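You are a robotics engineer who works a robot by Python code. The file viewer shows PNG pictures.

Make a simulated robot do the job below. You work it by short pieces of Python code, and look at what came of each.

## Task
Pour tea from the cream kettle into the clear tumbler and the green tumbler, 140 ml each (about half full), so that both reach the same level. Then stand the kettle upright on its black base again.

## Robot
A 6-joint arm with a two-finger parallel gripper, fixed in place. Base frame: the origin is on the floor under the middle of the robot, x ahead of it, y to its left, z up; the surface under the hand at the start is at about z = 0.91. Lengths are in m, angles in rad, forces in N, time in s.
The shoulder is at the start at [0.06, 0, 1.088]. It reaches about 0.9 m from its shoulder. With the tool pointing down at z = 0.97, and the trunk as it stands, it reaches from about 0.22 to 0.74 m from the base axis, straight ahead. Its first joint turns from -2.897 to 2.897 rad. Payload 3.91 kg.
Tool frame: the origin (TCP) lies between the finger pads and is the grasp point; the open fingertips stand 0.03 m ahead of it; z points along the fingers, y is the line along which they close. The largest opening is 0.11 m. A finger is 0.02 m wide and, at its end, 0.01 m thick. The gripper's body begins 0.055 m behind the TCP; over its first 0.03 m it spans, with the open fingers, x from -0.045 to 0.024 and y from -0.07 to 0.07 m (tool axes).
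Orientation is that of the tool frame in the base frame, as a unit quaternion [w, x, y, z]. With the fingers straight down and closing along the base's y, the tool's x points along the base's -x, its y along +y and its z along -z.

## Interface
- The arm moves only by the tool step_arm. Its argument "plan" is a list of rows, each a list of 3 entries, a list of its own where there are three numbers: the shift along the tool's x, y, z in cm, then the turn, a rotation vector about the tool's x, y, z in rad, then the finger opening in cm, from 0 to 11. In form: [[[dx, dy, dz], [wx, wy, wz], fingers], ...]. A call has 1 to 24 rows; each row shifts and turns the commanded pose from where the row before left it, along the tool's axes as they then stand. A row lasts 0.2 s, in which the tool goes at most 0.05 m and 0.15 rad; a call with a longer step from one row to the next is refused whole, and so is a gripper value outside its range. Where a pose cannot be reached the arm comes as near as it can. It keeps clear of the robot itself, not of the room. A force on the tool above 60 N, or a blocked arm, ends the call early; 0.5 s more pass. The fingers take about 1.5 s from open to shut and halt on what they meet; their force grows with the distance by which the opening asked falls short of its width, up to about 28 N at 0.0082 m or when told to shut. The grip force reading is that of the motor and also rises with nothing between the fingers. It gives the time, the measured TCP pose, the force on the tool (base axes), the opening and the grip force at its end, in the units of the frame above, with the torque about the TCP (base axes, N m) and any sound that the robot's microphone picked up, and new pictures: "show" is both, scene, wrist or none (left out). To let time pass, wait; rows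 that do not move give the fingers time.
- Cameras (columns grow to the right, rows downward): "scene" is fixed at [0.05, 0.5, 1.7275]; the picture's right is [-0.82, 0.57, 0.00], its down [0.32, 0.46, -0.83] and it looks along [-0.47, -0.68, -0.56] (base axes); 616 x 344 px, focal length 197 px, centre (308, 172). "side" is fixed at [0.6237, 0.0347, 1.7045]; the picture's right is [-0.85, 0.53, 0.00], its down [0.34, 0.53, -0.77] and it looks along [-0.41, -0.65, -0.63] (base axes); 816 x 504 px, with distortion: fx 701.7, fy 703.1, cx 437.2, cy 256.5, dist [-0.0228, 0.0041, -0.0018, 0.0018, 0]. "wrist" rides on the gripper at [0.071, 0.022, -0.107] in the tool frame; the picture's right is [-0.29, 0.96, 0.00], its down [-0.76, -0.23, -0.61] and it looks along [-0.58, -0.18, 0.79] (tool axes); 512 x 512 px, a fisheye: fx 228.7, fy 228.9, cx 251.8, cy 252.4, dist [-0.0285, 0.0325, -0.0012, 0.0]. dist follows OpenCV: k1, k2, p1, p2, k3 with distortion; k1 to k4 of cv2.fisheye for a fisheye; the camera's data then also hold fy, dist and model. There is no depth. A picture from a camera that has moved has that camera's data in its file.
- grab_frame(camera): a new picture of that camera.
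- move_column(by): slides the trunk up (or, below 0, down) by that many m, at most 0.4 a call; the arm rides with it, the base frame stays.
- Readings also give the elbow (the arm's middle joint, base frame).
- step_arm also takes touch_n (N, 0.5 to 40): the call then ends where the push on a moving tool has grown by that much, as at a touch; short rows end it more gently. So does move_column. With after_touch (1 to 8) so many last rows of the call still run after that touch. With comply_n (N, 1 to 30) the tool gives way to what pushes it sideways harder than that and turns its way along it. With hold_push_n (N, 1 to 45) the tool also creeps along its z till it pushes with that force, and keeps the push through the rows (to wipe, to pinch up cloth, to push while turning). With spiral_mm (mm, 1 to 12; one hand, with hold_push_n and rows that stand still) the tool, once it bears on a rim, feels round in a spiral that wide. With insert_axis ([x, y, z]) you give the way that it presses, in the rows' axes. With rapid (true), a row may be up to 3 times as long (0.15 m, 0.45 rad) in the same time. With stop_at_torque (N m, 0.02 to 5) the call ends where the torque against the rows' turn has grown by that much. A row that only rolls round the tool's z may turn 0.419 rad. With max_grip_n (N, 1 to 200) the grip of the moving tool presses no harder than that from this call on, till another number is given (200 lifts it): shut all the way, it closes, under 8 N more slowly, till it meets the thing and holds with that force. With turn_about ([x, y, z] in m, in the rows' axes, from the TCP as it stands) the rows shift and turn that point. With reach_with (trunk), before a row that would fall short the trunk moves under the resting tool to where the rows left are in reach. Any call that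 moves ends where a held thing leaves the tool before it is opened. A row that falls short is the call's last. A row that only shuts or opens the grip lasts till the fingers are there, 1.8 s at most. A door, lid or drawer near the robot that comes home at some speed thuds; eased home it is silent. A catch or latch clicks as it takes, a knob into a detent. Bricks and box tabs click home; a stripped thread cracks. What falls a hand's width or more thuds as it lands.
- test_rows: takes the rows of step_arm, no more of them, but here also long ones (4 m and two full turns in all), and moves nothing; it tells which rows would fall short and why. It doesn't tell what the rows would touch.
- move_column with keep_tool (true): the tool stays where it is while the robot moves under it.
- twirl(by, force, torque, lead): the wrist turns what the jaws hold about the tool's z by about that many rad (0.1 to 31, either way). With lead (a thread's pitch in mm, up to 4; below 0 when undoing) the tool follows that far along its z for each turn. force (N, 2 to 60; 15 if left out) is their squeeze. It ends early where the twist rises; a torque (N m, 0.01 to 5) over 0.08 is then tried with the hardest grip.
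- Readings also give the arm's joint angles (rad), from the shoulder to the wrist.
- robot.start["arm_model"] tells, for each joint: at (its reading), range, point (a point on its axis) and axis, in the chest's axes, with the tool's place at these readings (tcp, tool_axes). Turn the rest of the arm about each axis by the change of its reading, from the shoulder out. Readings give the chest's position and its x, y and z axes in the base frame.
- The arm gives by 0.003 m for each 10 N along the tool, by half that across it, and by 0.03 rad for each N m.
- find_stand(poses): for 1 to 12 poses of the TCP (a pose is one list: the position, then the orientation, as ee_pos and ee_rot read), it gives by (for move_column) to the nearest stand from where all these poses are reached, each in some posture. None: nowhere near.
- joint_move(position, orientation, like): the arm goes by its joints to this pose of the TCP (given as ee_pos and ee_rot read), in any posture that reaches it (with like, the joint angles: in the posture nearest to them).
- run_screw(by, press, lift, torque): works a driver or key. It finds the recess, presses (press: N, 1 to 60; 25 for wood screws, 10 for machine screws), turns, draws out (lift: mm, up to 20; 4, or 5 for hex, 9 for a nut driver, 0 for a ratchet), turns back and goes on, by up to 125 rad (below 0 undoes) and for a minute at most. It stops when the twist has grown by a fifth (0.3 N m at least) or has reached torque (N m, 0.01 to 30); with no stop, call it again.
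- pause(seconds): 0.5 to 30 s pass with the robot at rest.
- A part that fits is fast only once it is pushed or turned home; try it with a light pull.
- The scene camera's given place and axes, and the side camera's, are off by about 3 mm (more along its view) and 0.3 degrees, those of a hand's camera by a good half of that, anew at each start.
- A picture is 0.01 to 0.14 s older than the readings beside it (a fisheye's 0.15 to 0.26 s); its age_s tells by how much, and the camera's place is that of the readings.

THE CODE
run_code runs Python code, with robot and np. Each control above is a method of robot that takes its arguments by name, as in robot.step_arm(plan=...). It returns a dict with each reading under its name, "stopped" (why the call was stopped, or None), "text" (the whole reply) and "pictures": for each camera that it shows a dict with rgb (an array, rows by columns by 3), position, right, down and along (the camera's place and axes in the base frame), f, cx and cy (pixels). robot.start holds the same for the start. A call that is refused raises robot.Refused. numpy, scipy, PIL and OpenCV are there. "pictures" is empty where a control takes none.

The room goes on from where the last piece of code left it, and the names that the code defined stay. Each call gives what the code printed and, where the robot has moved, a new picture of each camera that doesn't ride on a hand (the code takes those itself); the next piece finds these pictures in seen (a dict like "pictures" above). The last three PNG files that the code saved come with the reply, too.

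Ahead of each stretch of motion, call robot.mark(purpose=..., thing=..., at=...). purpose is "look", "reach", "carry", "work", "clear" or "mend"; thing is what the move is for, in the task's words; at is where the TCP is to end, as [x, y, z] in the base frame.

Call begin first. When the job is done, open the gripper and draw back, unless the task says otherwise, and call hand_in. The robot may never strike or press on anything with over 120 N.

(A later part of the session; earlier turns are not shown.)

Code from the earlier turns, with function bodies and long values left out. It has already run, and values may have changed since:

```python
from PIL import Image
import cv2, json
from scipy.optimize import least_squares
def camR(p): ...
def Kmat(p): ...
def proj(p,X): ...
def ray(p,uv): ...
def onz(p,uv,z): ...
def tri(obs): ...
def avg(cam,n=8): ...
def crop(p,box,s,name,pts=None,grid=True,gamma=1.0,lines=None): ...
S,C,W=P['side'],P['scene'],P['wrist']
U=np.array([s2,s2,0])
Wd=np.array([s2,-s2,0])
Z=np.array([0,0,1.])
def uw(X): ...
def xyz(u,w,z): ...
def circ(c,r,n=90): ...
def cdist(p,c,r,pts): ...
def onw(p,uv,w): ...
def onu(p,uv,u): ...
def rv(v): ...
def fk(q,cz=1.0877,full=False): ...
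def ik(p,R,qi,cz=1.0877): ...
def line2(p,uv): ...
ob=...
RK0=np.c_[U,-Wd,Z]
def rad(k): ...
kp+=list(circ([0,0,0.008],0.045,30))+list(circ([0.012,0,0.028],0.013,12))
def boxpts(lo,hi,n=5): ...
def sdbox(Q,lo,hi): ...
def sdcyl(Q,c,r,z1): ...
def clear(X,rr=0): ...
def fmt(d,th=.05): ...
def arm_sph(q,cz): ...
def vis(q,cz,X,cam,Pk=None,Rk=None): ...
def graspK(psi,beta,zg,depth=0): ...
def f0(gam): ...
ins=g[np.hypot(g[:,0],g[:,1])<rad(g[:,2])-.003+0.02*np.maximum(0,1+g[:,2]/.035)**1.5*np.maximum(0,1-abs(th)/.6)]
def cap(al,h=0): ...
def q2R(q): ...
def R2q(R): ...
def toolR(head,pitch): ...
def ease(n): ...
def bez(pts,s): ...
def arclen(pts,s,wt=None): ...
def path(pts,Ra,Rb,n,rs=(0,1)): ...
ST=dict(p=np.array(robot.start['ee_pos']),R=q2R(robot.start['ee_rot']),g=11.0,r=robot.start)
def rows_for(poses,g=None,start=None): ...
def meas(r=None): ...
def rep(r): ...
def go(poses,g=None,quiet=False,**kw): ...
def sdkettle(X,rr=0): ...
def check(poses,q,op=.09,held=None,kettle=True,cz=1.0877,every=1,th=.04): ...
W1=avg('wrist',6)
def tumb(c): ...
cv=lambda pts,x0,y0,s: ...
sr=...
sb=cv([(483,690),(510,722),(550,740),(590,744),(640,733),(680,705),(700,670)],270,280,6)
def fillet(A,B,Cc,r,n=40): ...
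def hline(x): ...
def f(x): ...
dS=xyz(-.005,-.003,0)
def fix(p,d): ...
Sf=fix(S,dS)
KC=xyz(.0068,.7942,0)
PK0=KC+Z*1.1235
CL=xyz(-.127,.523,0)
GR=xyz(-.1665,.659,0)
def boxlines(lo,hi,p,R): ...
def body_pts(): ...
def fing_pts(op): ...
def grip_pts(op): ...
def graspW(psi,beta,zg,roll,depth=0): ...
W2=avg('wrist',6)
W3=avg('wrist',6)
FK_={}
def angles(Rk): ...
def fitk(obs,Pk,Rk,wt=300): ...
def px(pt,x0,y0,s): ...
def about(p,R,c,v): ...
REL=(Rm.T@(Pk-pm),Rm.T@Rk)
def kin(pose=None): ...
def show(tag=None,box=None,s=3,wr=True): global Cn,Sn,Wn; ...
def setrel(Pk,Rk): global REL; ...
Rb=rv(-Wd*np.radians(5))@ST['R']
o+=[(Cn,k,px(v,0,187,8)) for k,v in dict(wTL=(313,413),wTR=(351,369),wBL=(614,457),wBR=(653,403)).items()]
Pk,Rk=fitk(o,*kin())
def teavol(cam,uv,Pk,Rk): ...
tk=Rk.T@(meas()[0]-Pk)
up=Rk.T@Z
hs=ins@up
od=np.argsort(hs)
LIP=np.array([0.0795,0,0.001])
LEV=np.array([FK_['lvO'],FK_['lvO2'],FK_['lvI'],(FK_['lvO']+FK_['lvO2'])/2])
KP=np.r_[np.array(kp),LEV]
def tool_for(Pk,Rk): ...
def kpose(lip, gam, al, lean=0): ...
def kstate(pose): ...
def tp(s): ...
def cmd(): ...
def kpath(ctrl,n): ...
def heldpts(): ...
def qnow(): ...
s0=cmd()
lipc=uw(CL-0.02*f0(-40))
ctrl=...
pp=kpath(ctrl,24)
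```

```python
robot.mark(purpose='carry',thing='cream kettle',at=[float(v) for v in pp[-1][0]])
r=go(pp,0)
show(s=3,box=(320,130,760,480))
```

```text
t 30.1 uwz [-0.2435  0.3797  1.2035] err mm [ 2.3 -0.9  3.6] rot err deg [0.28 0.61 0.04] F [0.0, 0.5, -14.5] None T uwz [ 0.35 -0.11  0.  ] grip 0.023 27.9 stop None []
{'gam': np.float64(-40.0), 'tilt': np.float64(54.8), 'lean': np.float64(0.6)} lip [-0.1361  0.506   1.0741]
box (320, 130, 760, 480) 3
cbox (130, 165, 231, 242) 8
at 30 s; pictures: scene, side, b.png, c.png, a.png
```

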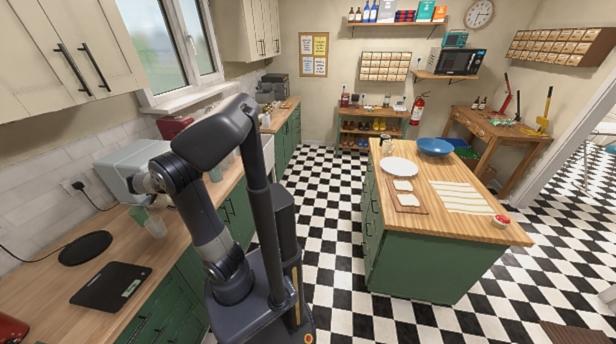

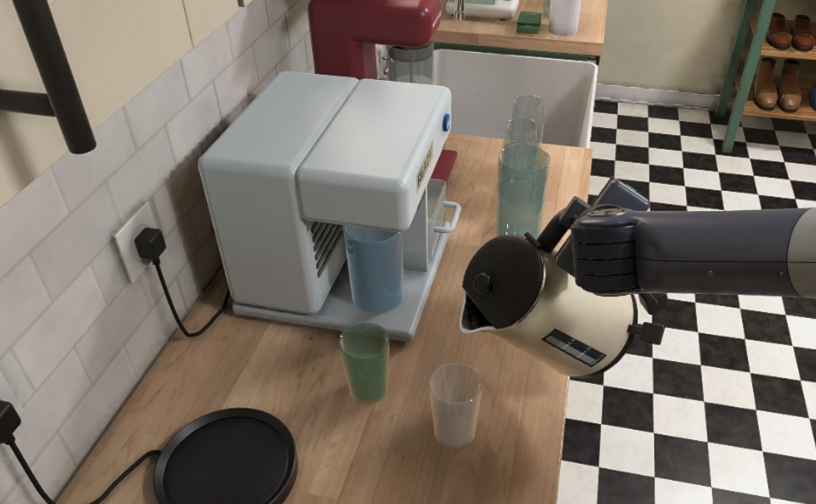

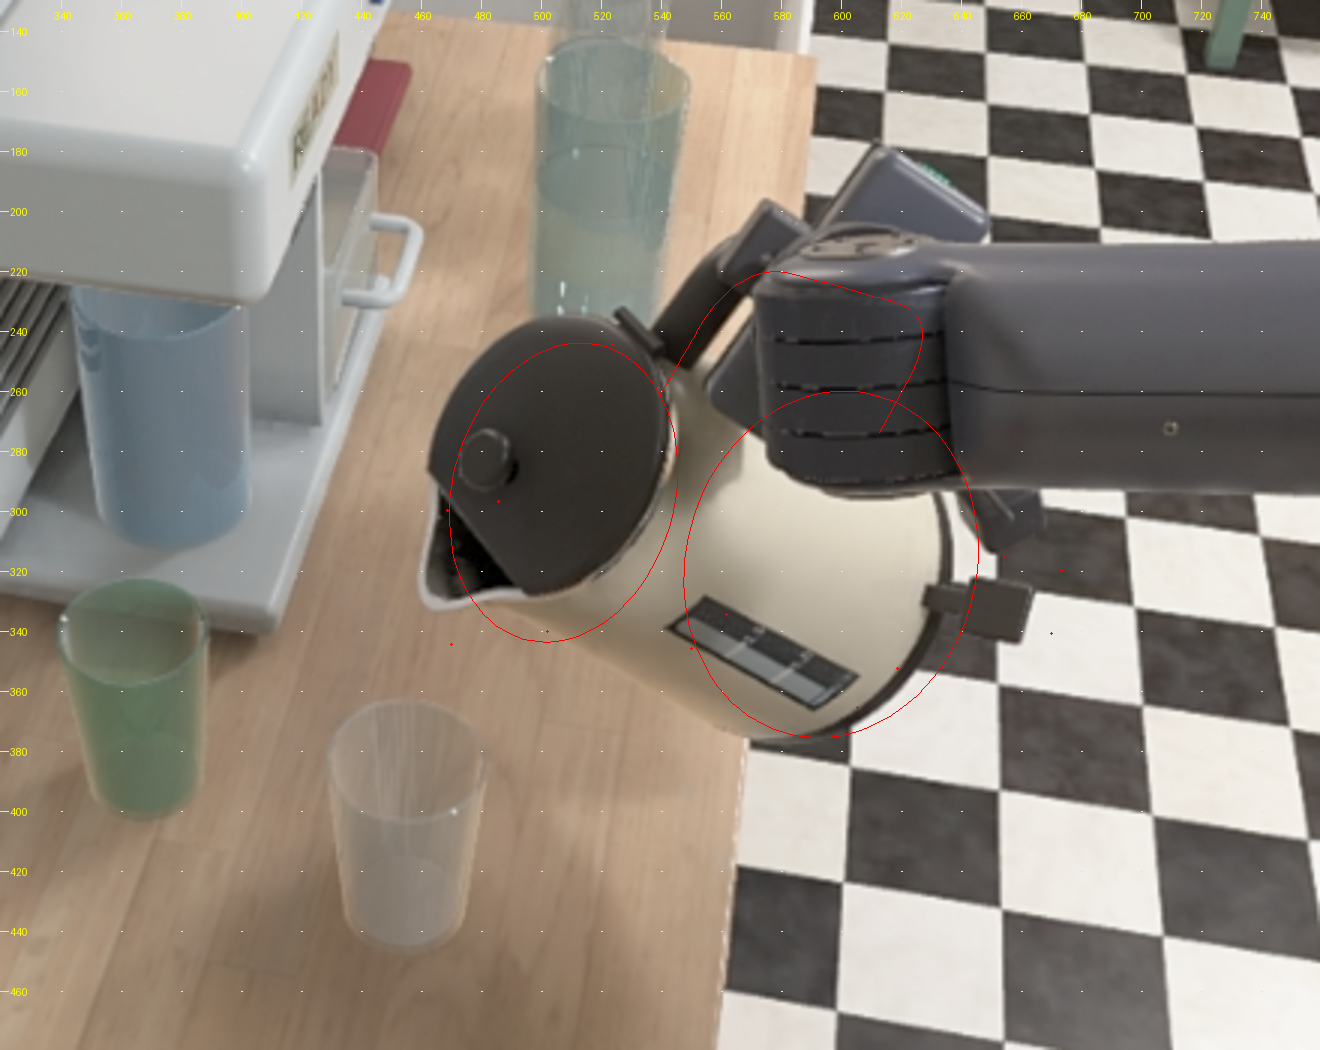

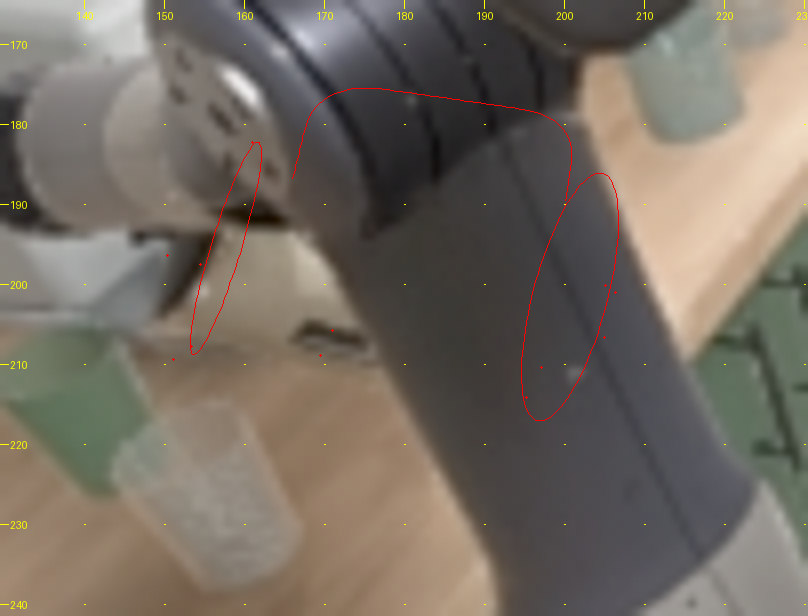

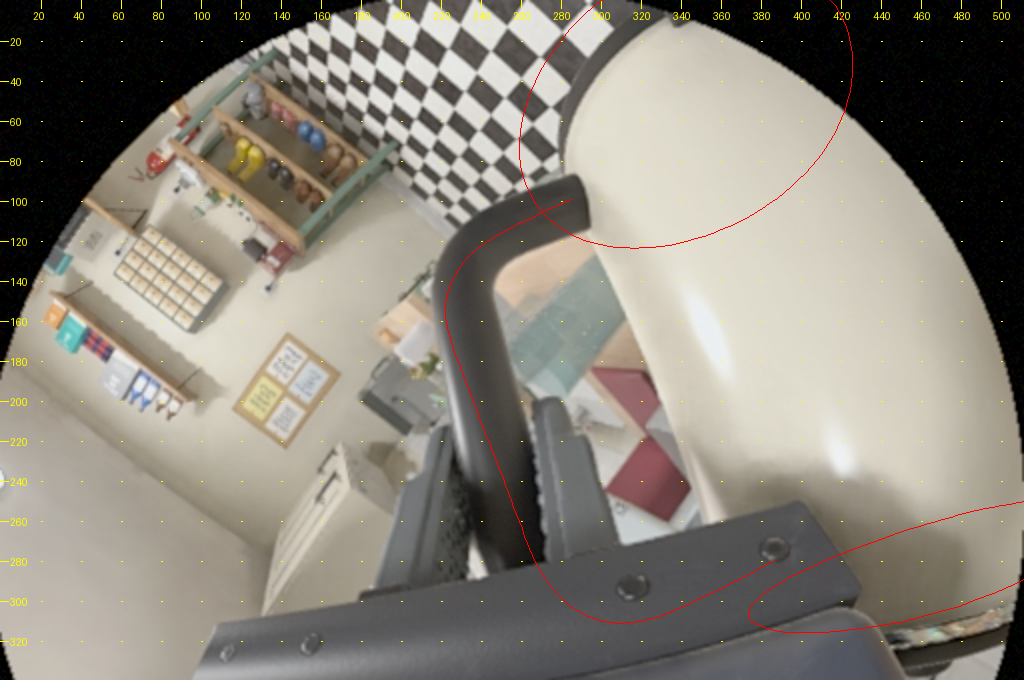

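```python
X,e=tri([(W2,(305.5,43.5)),(W3,(324.5,20.5)),(W1,(394,59.5))]); print(e); FK_['stem']=RK0.T@(X-PK0); print(FK_['stem'])
crop(Sn,(440,215,680,390),6,'a.png',gamma=.55)
crop(Wn,(290,0,400,60),8,'b.png',gamma=.7)
crop(Cn,(125,175,195,245),14,'c.png',gamma=.7)
SBASE=Sn
```

```text
[array([1.1, 1. ]), array([ 0.2, -2. ]), array([-1. ,  0.9])]
[-0.045   0.0655 -0.1657]
at 30 s; pictures: a.png, b.png, c.png
```

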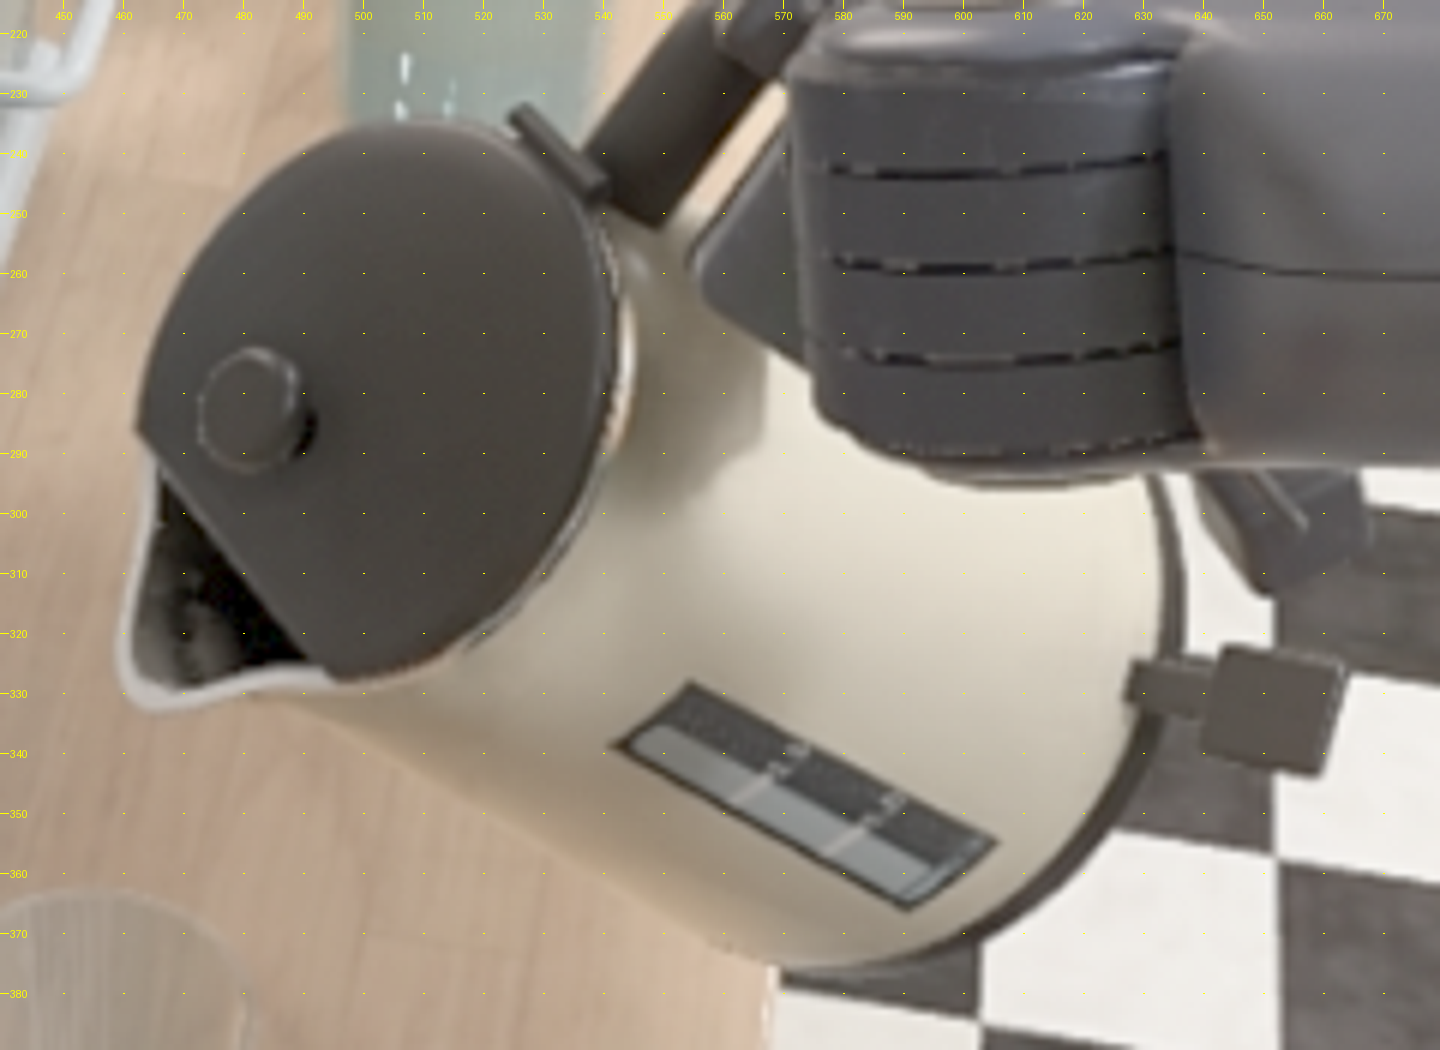

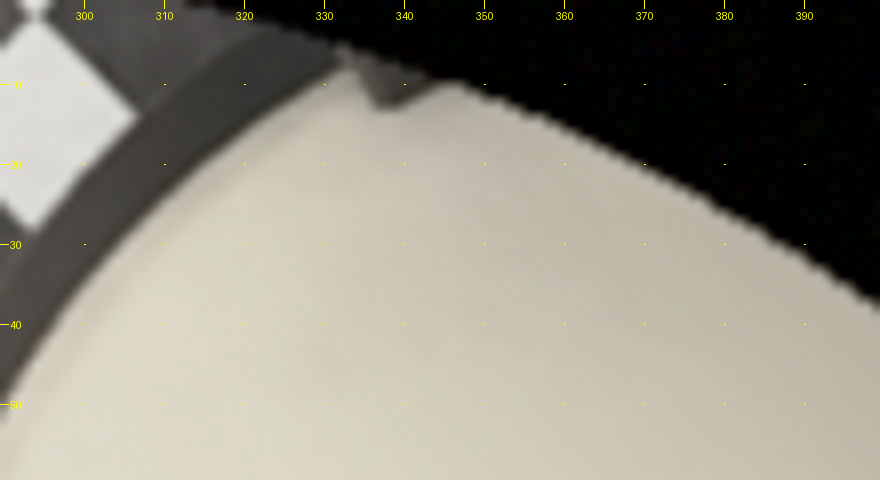

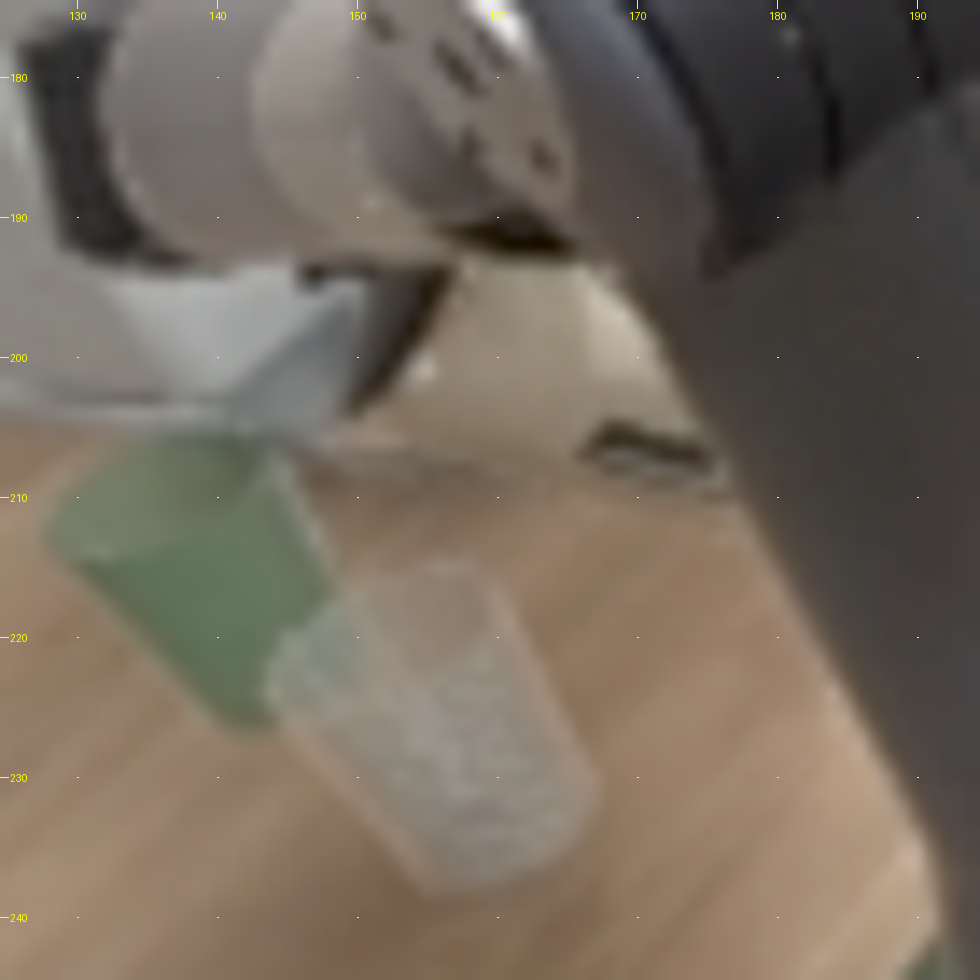

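```python
o=[(Sn,k,px(v,440,215,6)) for k,v in dict(spout=(134,697),knob=(252,411),wTL=(607,745),wTR=(691,678),wBL=(909,915),wBR=(999,841),lvO=(1348,661),lvI=(1221,643),lvO2=(1319,779),hL=(517,111)).items()]
o+=[(Wn,'stem',(337,13.7)),(Cn,'spout',(147.3,205.7)),(Cn,'wTR',(168.2,204.3)),(Cn,'wTL',(165.5,207.5))]
Pk,Rk=fitk(o,*kin()); setrel(Pk,Rk); print(kstate(meas()))
# tumbler: from the wrist fit (zt .9137, zb .9242, zr 1.0172, ro .0337, ri .0309, rb .0261)
def vol(h,rbi=.0241,ri=.0309,H=.093): r=rbi+(ri-rbi)*h/H; return np.pi*h/3*(rbi**2+rbi*r+r*r)*1e6
print([(h,round(vol(h/1000))) for h in (40,45,50,55,58,60,62,64,66,70,93)])
for zt in (0.908,0.91,0.912,0.914):
  for n,cam,a,b in (('clear',Sf,np.array(ob['clear_rim']),np.array(ob['clear_bot'])),('green',Sf,sr,sb)):
    def f(x): return np.r_[cdist(cam,[x[0],x[1],x[2]],x[3],a),cdist(cam,[x[0],x[1],zt],x[4],b)]
    r=least_squares(f,[*(CL if n=='clear' else GR)[:2],1.01,.034,.027],diff_step=1e-4); print(zt,n,uw(r.x[:3]),r.x[3:])
crop(Sn,(135,395,315,504),7,'a.png',gamma=.45,lines=[circ(KC+Z*.935,.089),circ(KC+Z*.935,.082)])
```

```text
res [-1.6  0.5  0.7 -1.2  0.7 -0.1 -0.2  0.2  0.4  1.6  0.3  1.1 -0.   1.5  1.8 -0.4  0.1  2.1 -0.9  0.4 -1.6  2.3 -1.4  0.2 -0.7 -0.2 -0.1 -0.4  0.4
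  0.4 -0.  -0.3 -0. ]
kettle [-0.168   0.4765  1.1553] {'gam': np.float64(-39.1), 'tilt': np.float64(47.1), 'lean': np.float64(1.1)} tcp in kettle [-0.1188  0.0034 -0.0571] lip [-0.1325  0.5183  1.0977] rel rot [-4.7  1.6  0.6]
[ -0.1325   0.5183   1.0977 -39.1167  47.1103   1.1316]
[(40, 82), (45, 94), (50, 106), (55, 118), (58, 126), (60, 131), (62, 136), (64, 141), (66, 146), (70, 157), (93, 222)]
0.908 clear [-0.1299  0.5227  1.0048] [0.0347 0.0284]
0.908 green [-0.1722  0.6595  1.0109] [0.0339 0.0274]
0.91 clear [-0.1284  0.5224  1.0066] [0.0346 0.0283]
0.91 green [-0.1706  0.6589  1.0126] [0.0338 0.0274]
0.912 clear [-0.1269  0.5221  1.0083] [0.0345 0.0283]
0.912 green [-0.169   0.6583  1.0144] [0.0337 0.0273]
0.914 clear [-0.1254  0.5219  1.0101] [0.0344 0.0282]
0.914 green [-0.1674  0.6576  1.0161] [0.0336 0.0272]
at 30 s; pictures: a.png
```

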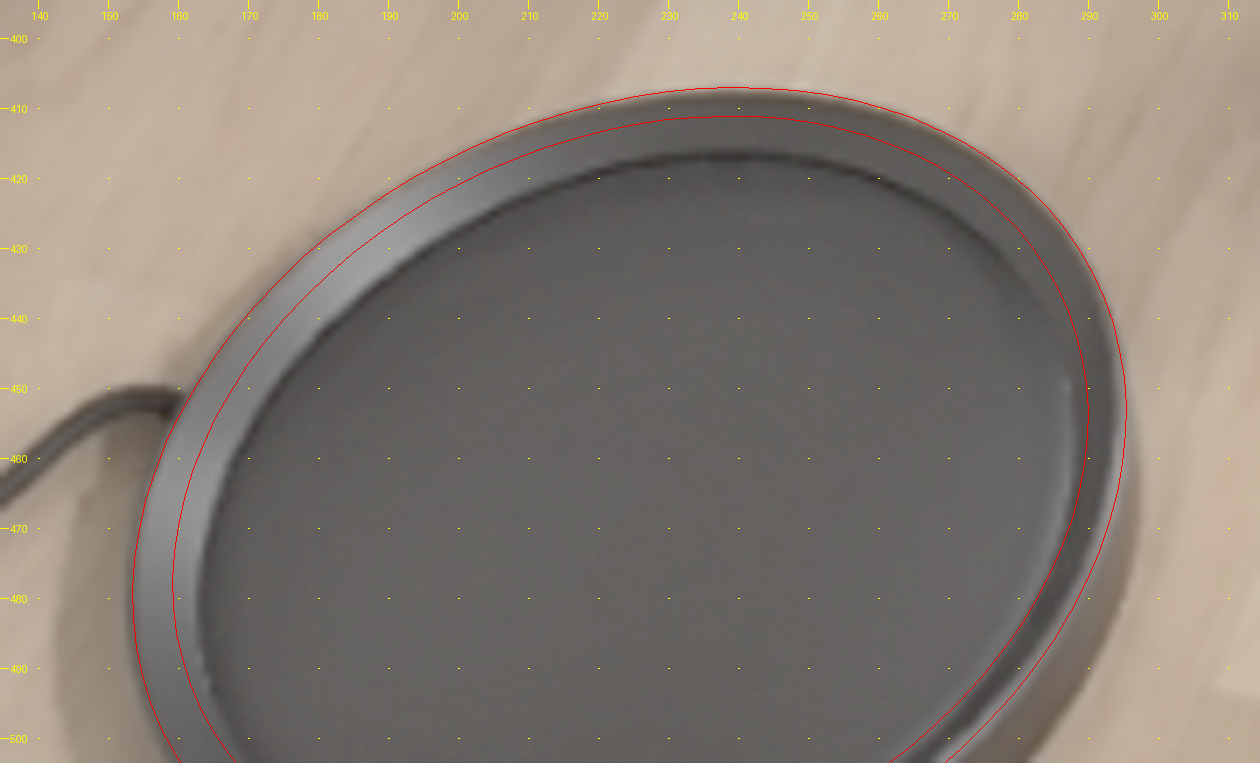

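```python
SB=fix(avg('side',24),dS)
def enh(p,box,s,name,lo=1,hi=99,lines=None):
    q=dict(p); a=p['rgb'].astype(float); x0,y0,x1,y1=box; sub=a[y0:y1,x0:x1]
    l=np.percentile(sub,lo,axis=(0,1));h=np.percentile(sub,hi,axis=(0,1)); q['rgb']=np.clip((a-l)/(h-l)*255,0,255).astype(np.uint8); crop(q,box,s,name,lines=lines)
enh(SB,(420,355,492,452),12,'a.png'); enh(SB,(330,315,402,410),12,'b.png',hi=70)
enh(W,(108,144,172,206),16,'c.png')
```

```text
at 30 s; pictures: a.png, b.png, c.png
```

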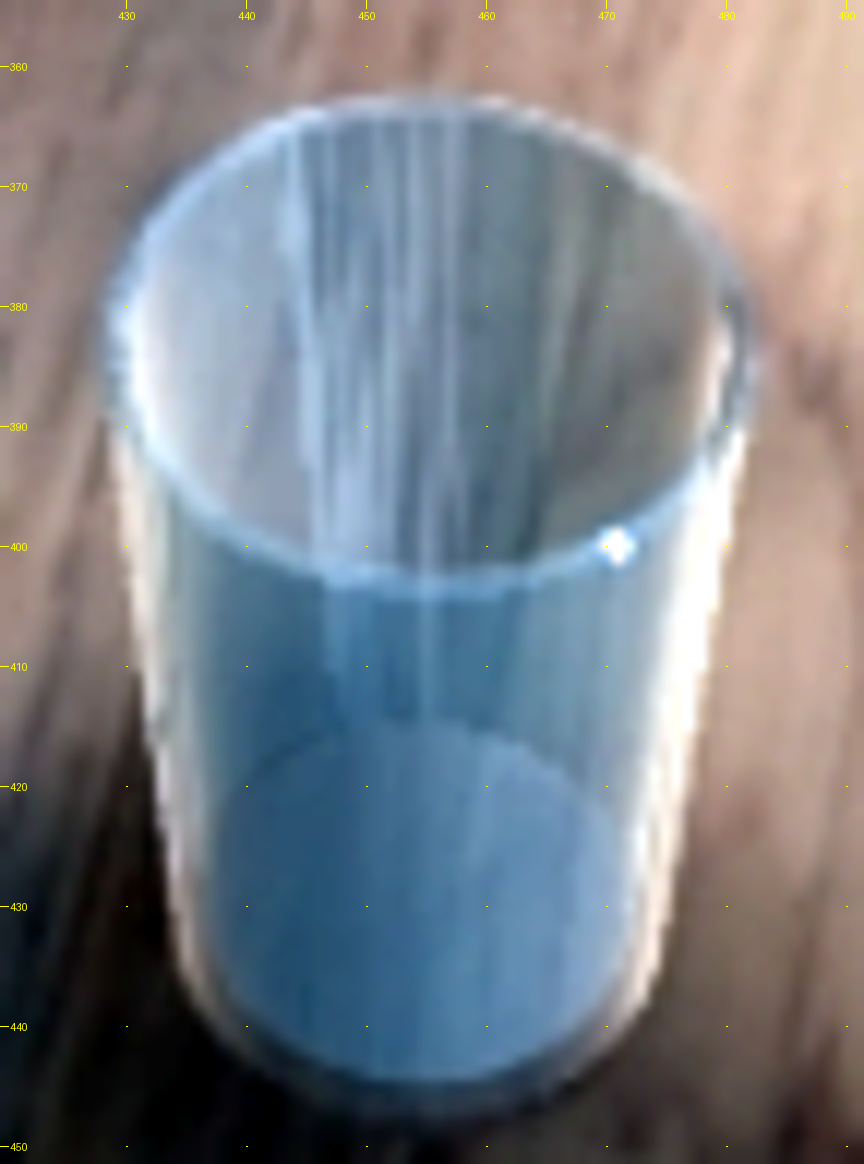

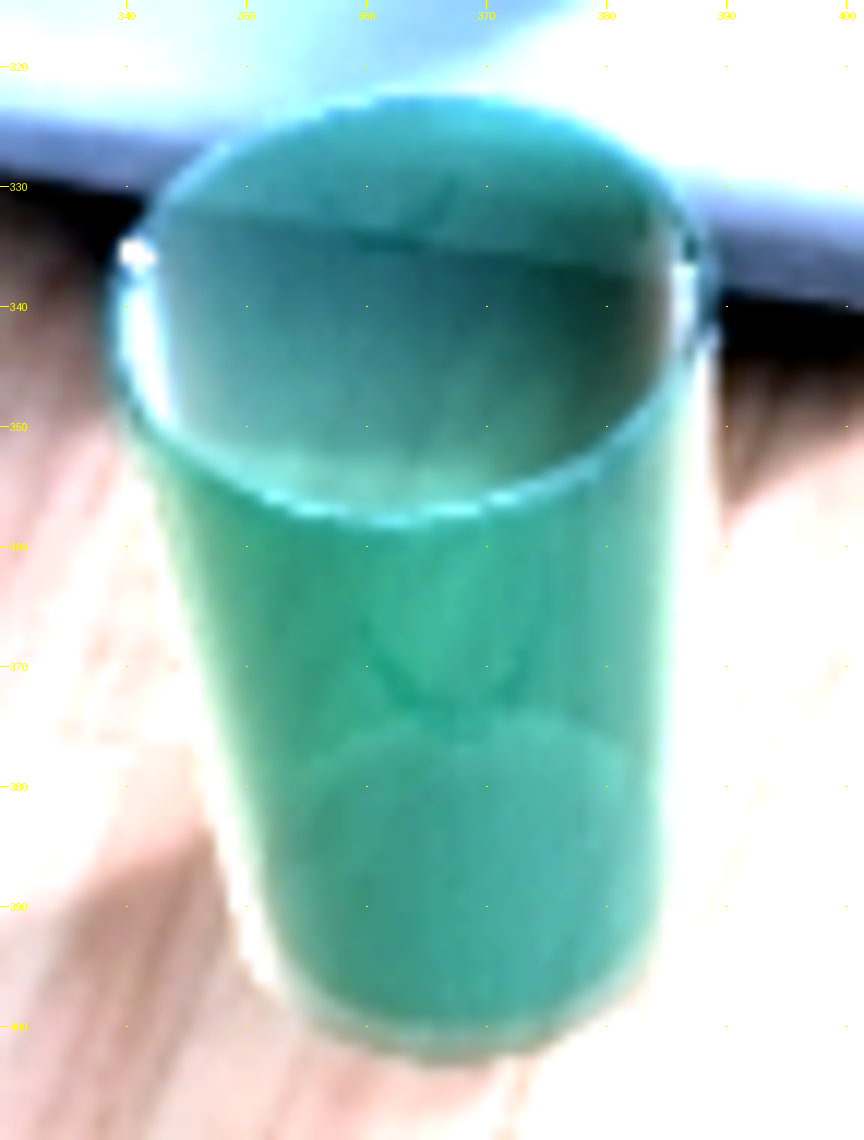

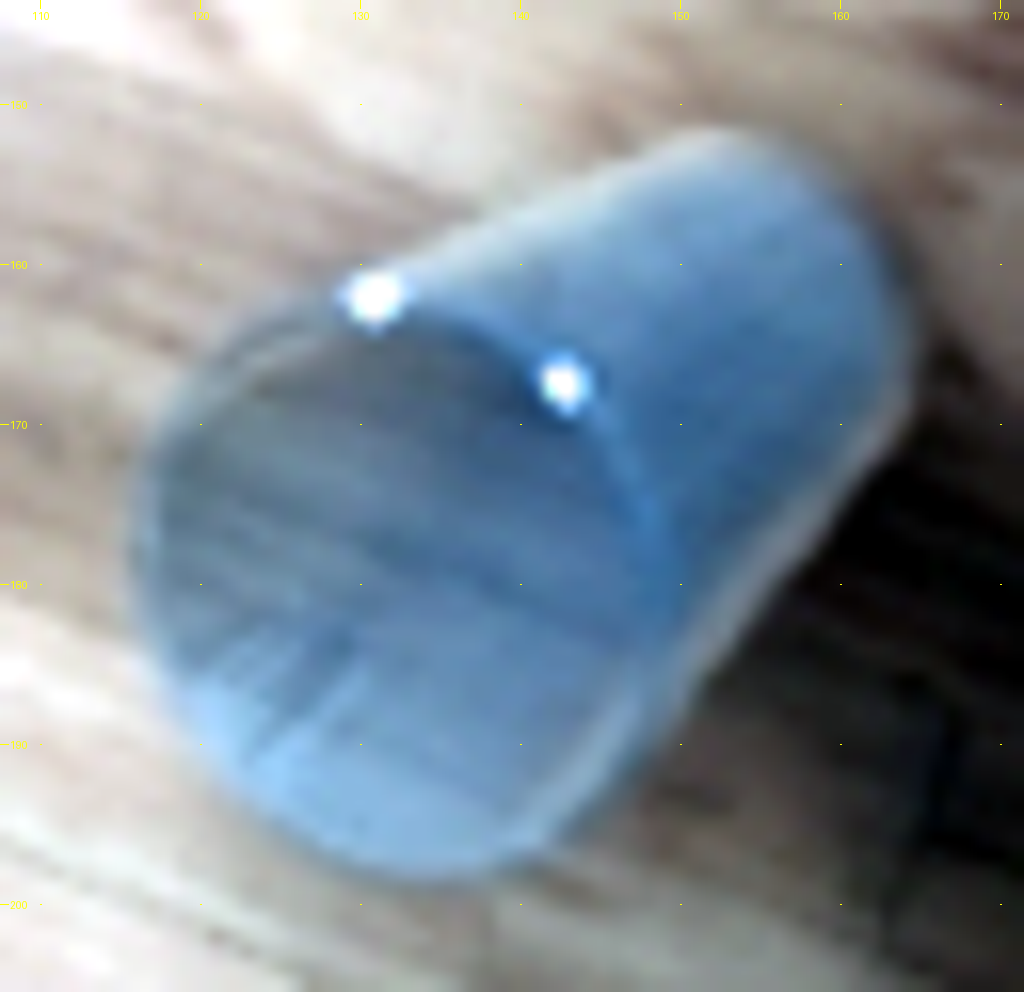

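```python
E=dict(clear=dict(rim=cv([(99,345),(140,220),(260,122),(420,92),(580,120),(700,205),(761,340),(715,480),(590,572),(445,598),(290,575),(160,490)],420,355,12),
 fl=cv([(425,715),(320,737),(245,795),(212,900),(240,990),(320,1057),(425,1082),(530,1057),(605,985),(634,900),(605,805),(530,740)],420,355,12),
 bot=cv([(178,960),(230,1045),(320,1100),(425,1118),(530,1098),(620,1035),(664,950)],420,355,12)),
 green=dict(rim=cv([(106,330),(160,200),(290,117),(440,93),(590,122),(680,200),(717,290),(660,425),(540,503),(390,530),(250,505),(140,430)],330,315,12),
 fl=cv([(500,708),(400,722),(310,772),(262,870),(285,950),(350,1008),(440,1032),(540,1015),(620,960),(662,870),(630,765),(570,722)],330,315,12),
 bot=cv([(262,975),(330,1035),(440,1065),(550,1045),(630,995)],330,315,12)))
TB={}
for n,e in E.items():
    zt=.912
    def f(x): return np.r_[cdist(SB,[x[0],x[1],x[2]],x[3],e['rim']),cdist(SB,[x[0],x[1],zt],x[4],e['bot']),cdist(SB,[x[0],x[1],x[5]],x[6],e['fl']),(x[4]-x[6]-.0025)*2000]
    r=least_squares(f,[*(CL if n=='clear' else GR)[:2],1.01,.034,.027,.918,.025],diff_step=1e-4); print(n,uw(r.x[:3]),r.x[3:],r.fun.std().round(2)); x=r.x
    TB[n]=dict(c=np.array([x[0],x[1],0]),zr=x[2],ri=x[3]-.0028,zb=x[5],rb=x[6])
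def tvol(n,z): t=TB[n]; return vol(z-t['zb'],t['rb'],t['ri'],t['zr']-t['zb'])
def trad(n,z): t=TB[n]; return t['rb']+(t['ri']-t['rb'])*(z-t['zb'])/(t['zr']-t['zb'])
def tlev(n,V): zs=np.linspace(TB[n]['zb'],1.02,200); return np.interp(V,[tvol(n,z) for z in zs],zs)
for n in TB: print(n,'cap',tvol(n,TB[n]['zr']),'140 at',tlev(n,140))
```

```text
clear [-0.1235  0.5209  1.0123] [0.0353 0.0275 0.9164 0.0248] 0.31
green [-0.1698  0.6581  1.0124] [0.0345 0.0273 0.9156 0.0248] 0.2
clear cap 248.99404901945468 140 at 0.9763600315033124
green cap 243.82747130066033 140 at 0.9767076777078396
at 30 s; pictures: none, as the robot has not moved
```

```python
CL=xyz(-.1245,.5212,0); GR=xyz(-.169,.6585,0); ZR=1.013
def lipat(T,gam,back,z,left=0): return list(uw(T-back*f0(gam)+left*np.cross(Z,f0(gam))+Z*z))
err=kstate(meas())-cmd(); print(err)
s1=np.array(lipat(CL,-40,.012,1.036)+[-40,58,0])
pp=kpath([cmd(),s1],10)
check(pp,qnow(),.03,heldpts(),kettle=False,every=3)
robot.mark(purpose='work',thing='clear tumbler',at=[float(v) for v in tp(np.array(lipat(CL,-40,.012,1.03)+[-40,67,0]))[0]])
r=go(pp,0)
r=robot.pause(seconds=6); ST['r']=r; rep(r); WT=[(6,r['mean force'][2])]
print(kstate(meas()))
show(s=4,box=(400,220,720,470))
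```

```text
[ 0.0035 -0.0015  0.0041 -0.0469 -0.1684  0.6481]
0 [-0.245  0.381  1.199] [ 1.1   0.21  1.75 -1.22  1.08  0.71] dq 0.02 e 0.0000  | held 
3 [-0.24   0.384  1.191] [ 1.07  0.24  1.77 -1.27  1.12  0.74] dq 0.02 e 0.0000  | held top:39
6 [-0.233  0.389  1.179] [ 1.03  0.29  1.79 -1.33  1.17  0.78] dq 0.02 e 0.0000  | held cl:31 top:26
9 [-0.229  0.392  1.173] [ 1.01  0.31  1.8  -1.36  1.2   0.8 ] dq 0.00 e 0.0000  | held cl:21 top:20
t 33.3 uwz [-0.2283  0.3914  1.1726] err mm [ 0.5 -0.2 -0.7] rot err deg [-0.04  0.07 -0.15] F [-0.1, 0.4, -14.4] None T uwz [0.08 0.03 0.  ] grip 0.023 28.3 stop None []
t 39.3 uwz [-0.2283  0.3912  1.1728] err mm [ 0.6 -0.4 -0.5] rot err deg [-0.04  0.07 -0.15] F [0.6, -0.4, -14.2] [-0.02, 0.07, -14.8] T uwz [0.11 0.1  0.01] grip 0.023 28.1 stop None []
[ -0.1318   0.512    1.0357 -39.854   57.9198   0.0279]
{'gam': np.float64(-39.9), 'tilt': np.float64(57.9), 'lean': np.float64(0.0)} lip [-0.1318  0.512   1.0357]
box (400, 220, 720, 470) 4
cbox (131, 172, 231, 246) 8
at 39 s; pictures: scene, side, b.png, c.png, a.png
```

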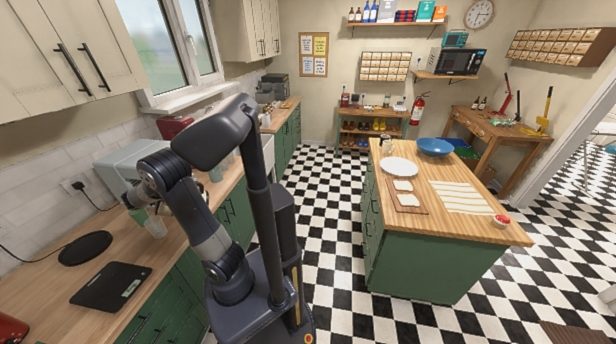

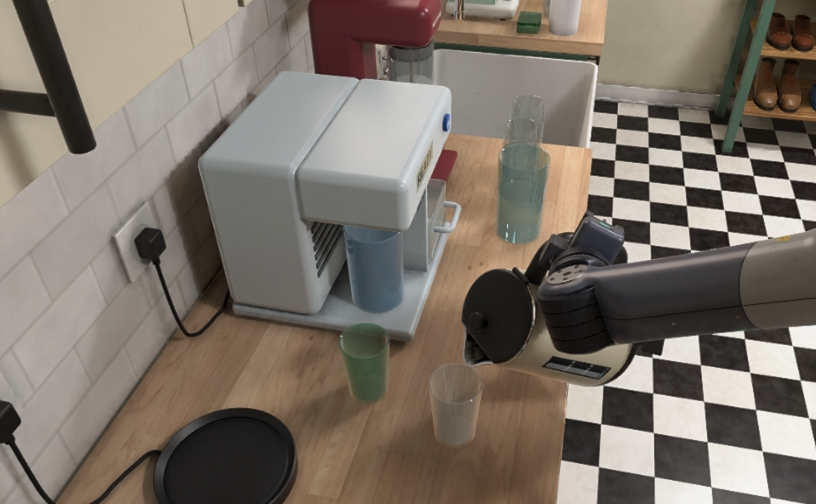

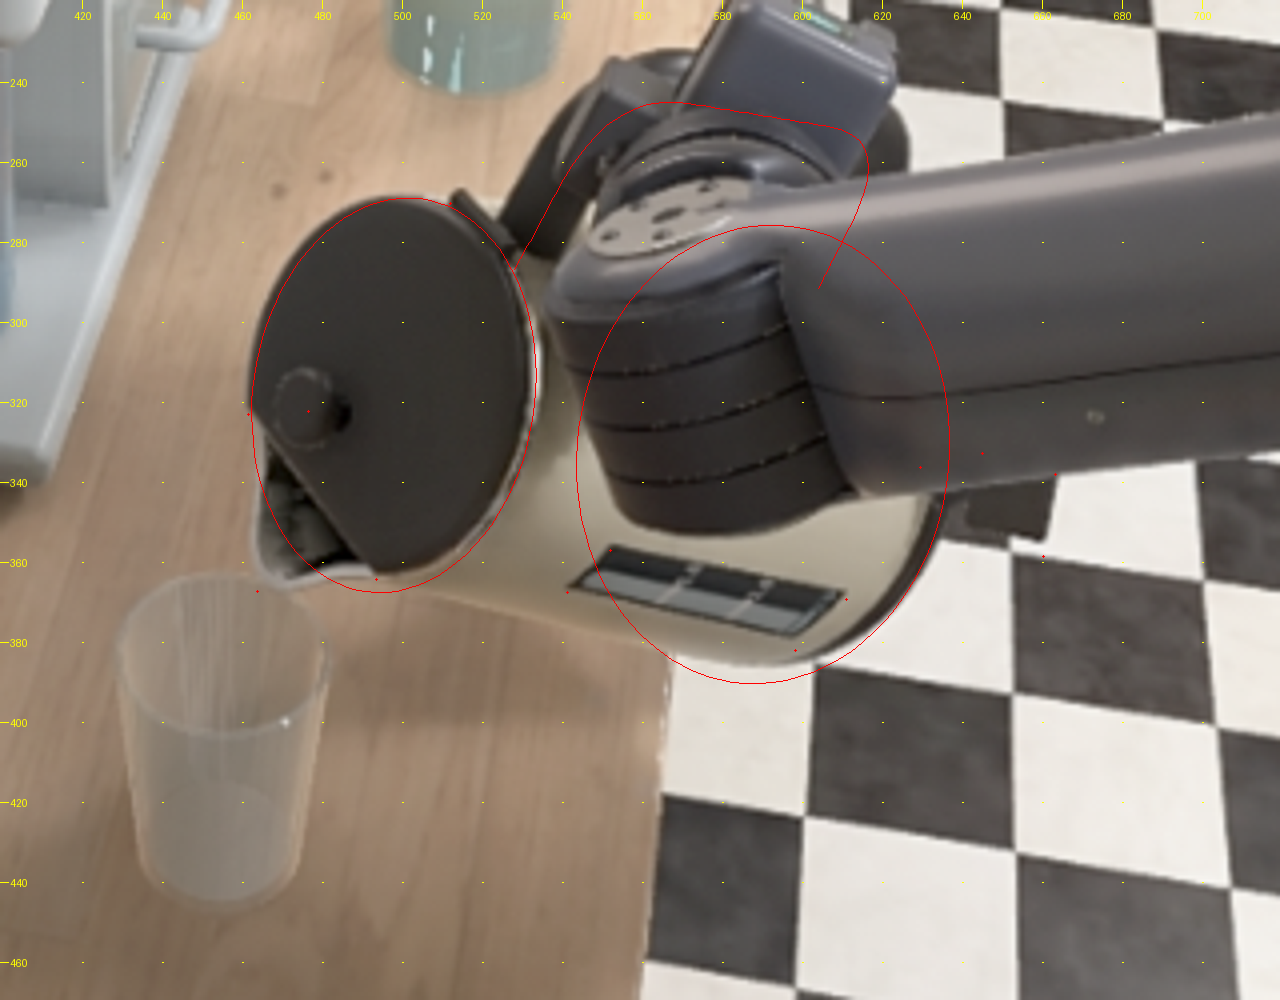

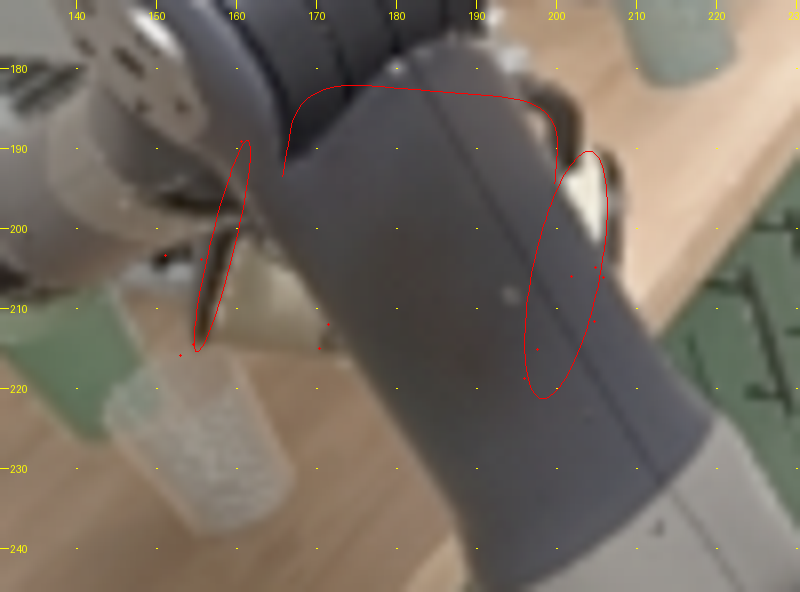

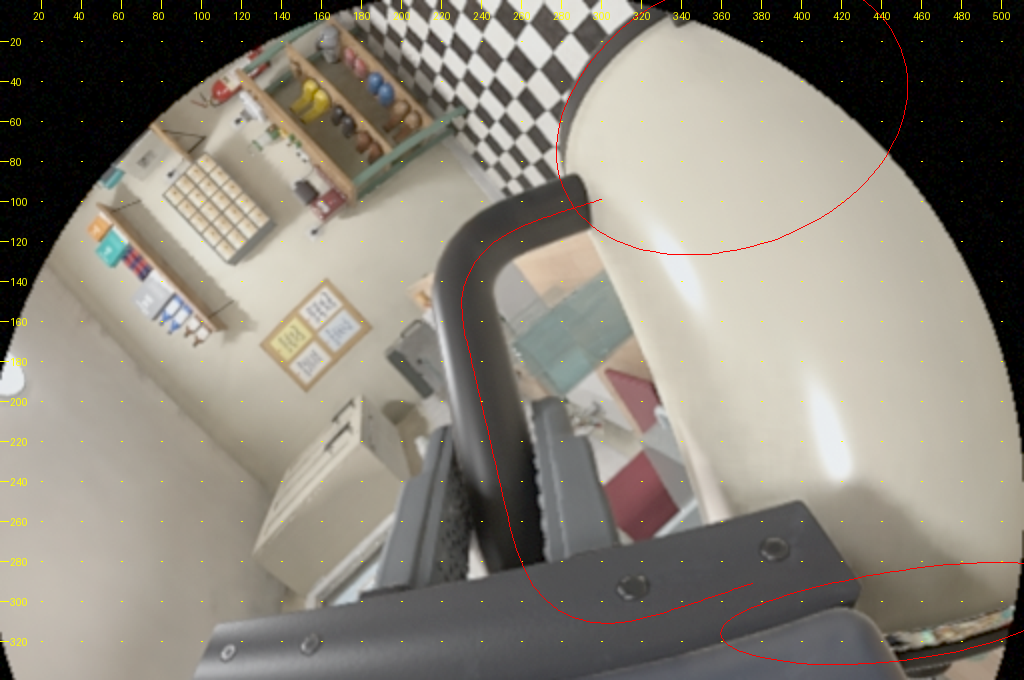

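```python
LIP=np.array([0.079,0,-0.002])
REF=Sn
def side(): return fix(robot.grab_frame(camera='side')['pictures']['side'],dS)
def mask(n):
    t=TB[n]; uv=np.r_[proj(REF,circ(t['c']+Z*t['zb'],t['rb']*.9)),proj(REF,circ(t['c']+Z*1.0,.026))]
    m=np.zeros((504,816),np.uint8); cv2.fillConvexPoly(m,cv2.convexHull(uv.round().astype(np.int32)),1); return m>0
MK={n:mask(n) for n in TB}
def changed(p,n):
    a=cv2.GaussianBlur(p['rgb'].astype(np.float32),(3,3),0); b=cv2.GaussianBlur(REF['rgb'].astype(np.float32),(3,3),0)
    return int((np.abs(a-b).max(2)[MK[n]]>16).sum())
def strip(frames,box,s,name):
    x0,y0,x1,y1=box; ims=[cv2.resize(f['rgb'][y0:y1,x0:x1],None,fx=s,fy=s,interpolation=cv2.INTER_CUBIC) for f in frames]
    Image.fromarray(np.concatenate(ims,1)).save(name)
def sC(al): return np.array(lipat(CL,-40,.012,np.interp(al,[58,62],[1.035,1.029]))+[-40,al,0])
FR=[]
for al in (59.5,60.5,61.5,62.3,63.1,63.9,64.7,65.5,66.3):
    a=cmd(); b=sC(al); r=go([tp(a+(b-a)*t) for t in (1/3,2/3,1)],0,quiet=True)
    p=side(); FR.append(p); n=changed(p,'clear'); print(al,r['clock'],n,r['ft_force'],kstate(meas()))
    if n>8 or r['stopped']: break
strip(FR[-4:],(420,320,510,455),4,'a.png')
```

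```text
59.5 40.4 0 [0.6, 0.3, -14.8] [ -0.1322   0.5128   1.0337 -39.7638  59.243    0.0639]
60.5 41.3 0 [0.7, 0.1, -14.1] [ -0.1322   0.5147   1.0317 -39.8029  60.2913  -0.1204]
61.5 42.3 0 [0.6, 0.0, -16.0] [ -0.133    0.5131   1.0298 -39.6012  61.4649   0.0693]
62.3 43.5 0 [-0.2, 0.5, -14.1] [ -0.1333   0.5123   1.0291 -39.7849  62.6036  -0.0098]
63.1 44.2 0 [-0.3, 0.8, -14.7] [ -0.1307   0.5128   1.0284 -39.8246  62.9232   0.3509]
63.9 45.1 5 [-0.4, 0.9, -14.3] [ -0.132    0.5121   1.0299 -39.9649  63.9642   0.074 ]
64.7 46.1 5 [-0.3, -0.3, -15.7] [ -0.1316   0.5129   1.0299 -39.8239  64.7034   0.266 ]
65.5 47.1 7 [0.0, -0.4, -15.4] [ -0.134    0.5121   1.0274 -39.7724  65.5315   0.1297]
66.3 48.2 3 [0.5, 0.2, -15.3] [ -0.1321   0.512    1.0289 -40.1915  66.259   -0.0407]
at 48 s; pictures: scene, side, a.png
```

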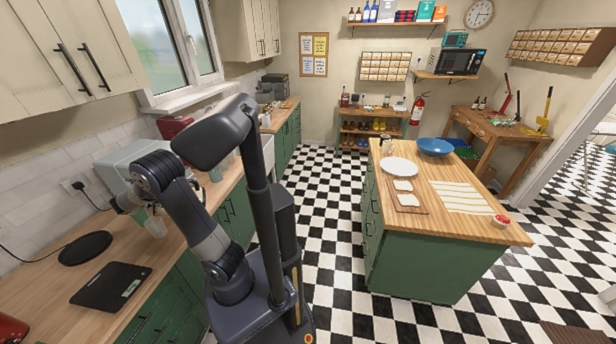

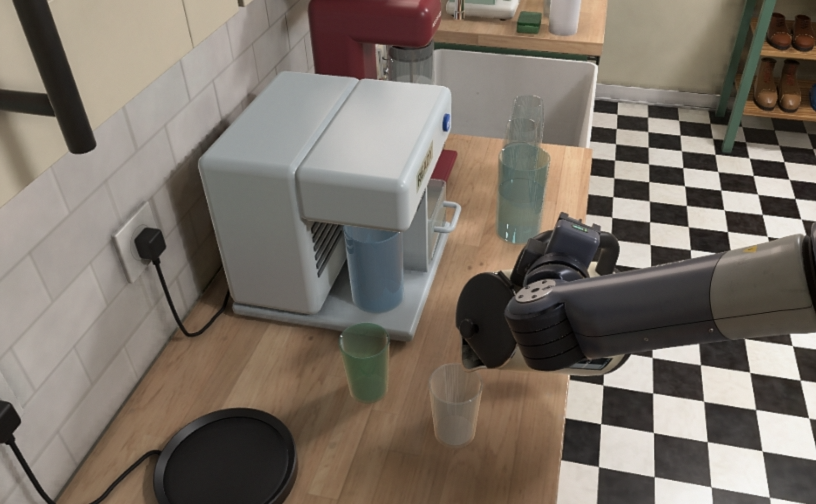

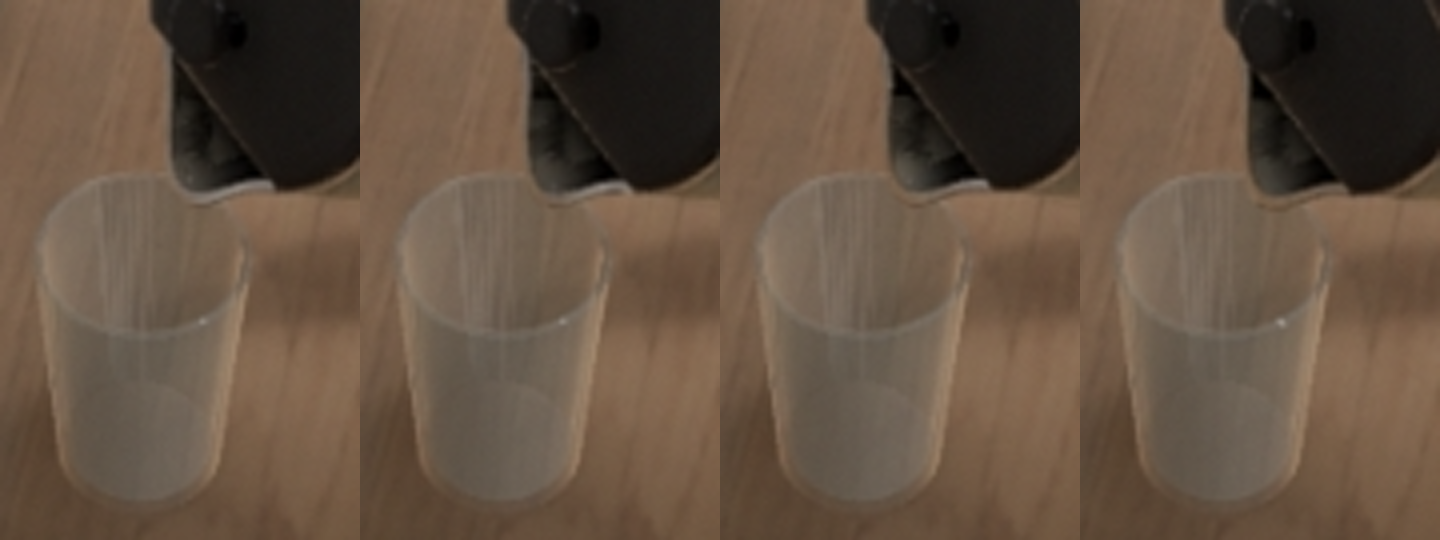

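```python
REF=fix(avg('side',8),dS)
a,B=kin(); lip=a+B@LIP
crop(REF,(420,310,520,455),8,'b.png',gamma=.45,lines=[np.array([lip,lip*[1,1,0]+Z*.916])])
def flowing(p,n):
    a=cv2.GaussianBlur(p['rgb'].astype(np.float32),(3,3),0); b=cv2.GaussianBlur(REF['rgb'].astype(np.float32),(3,3),0)
    m=MK[n].copy(); m[:int(proj(REF,TB[n]['c']+Z*1.012)[0,1])]=False
    return int((np.abs(a-b).max(2)[m]>16).sum())
FR=[]
for al in (67.2,68.1,69,69.9,70.8):
    a=cmd(); b=sC(al); r=go([tp(a+(b-a)*t) for t in (1/3,2/3,1)],0,quiet=True)
    p=side(); FR.append(p); n=flowing(p,'clear'); print(al,r['clock'],n,r['ft_force'],kstate(meas()))
    if n>8 or r['stopped']: break
strip(FR[-4:],(420,320,510,455),4,'a.png')
```

```text
67.2 50.4 0 [0.8, 0.4, -14.7] [ -0.1326   0.5121   1.0275 -40.1377  67.2157   0.2174]
68.1 51.4 1 [0.3, 0.8, -14.8] [ -0.1319   0.5103   1.028  -40.1895  68.1514   0.0155]
69 52.3 15 [0.3, -0.3, -14.8] [ -0.1327   0.5116   1.0286 -40.1987  69.1163   0.0026]
at 52 s; pictures: scene, side, b.png, a.png
```

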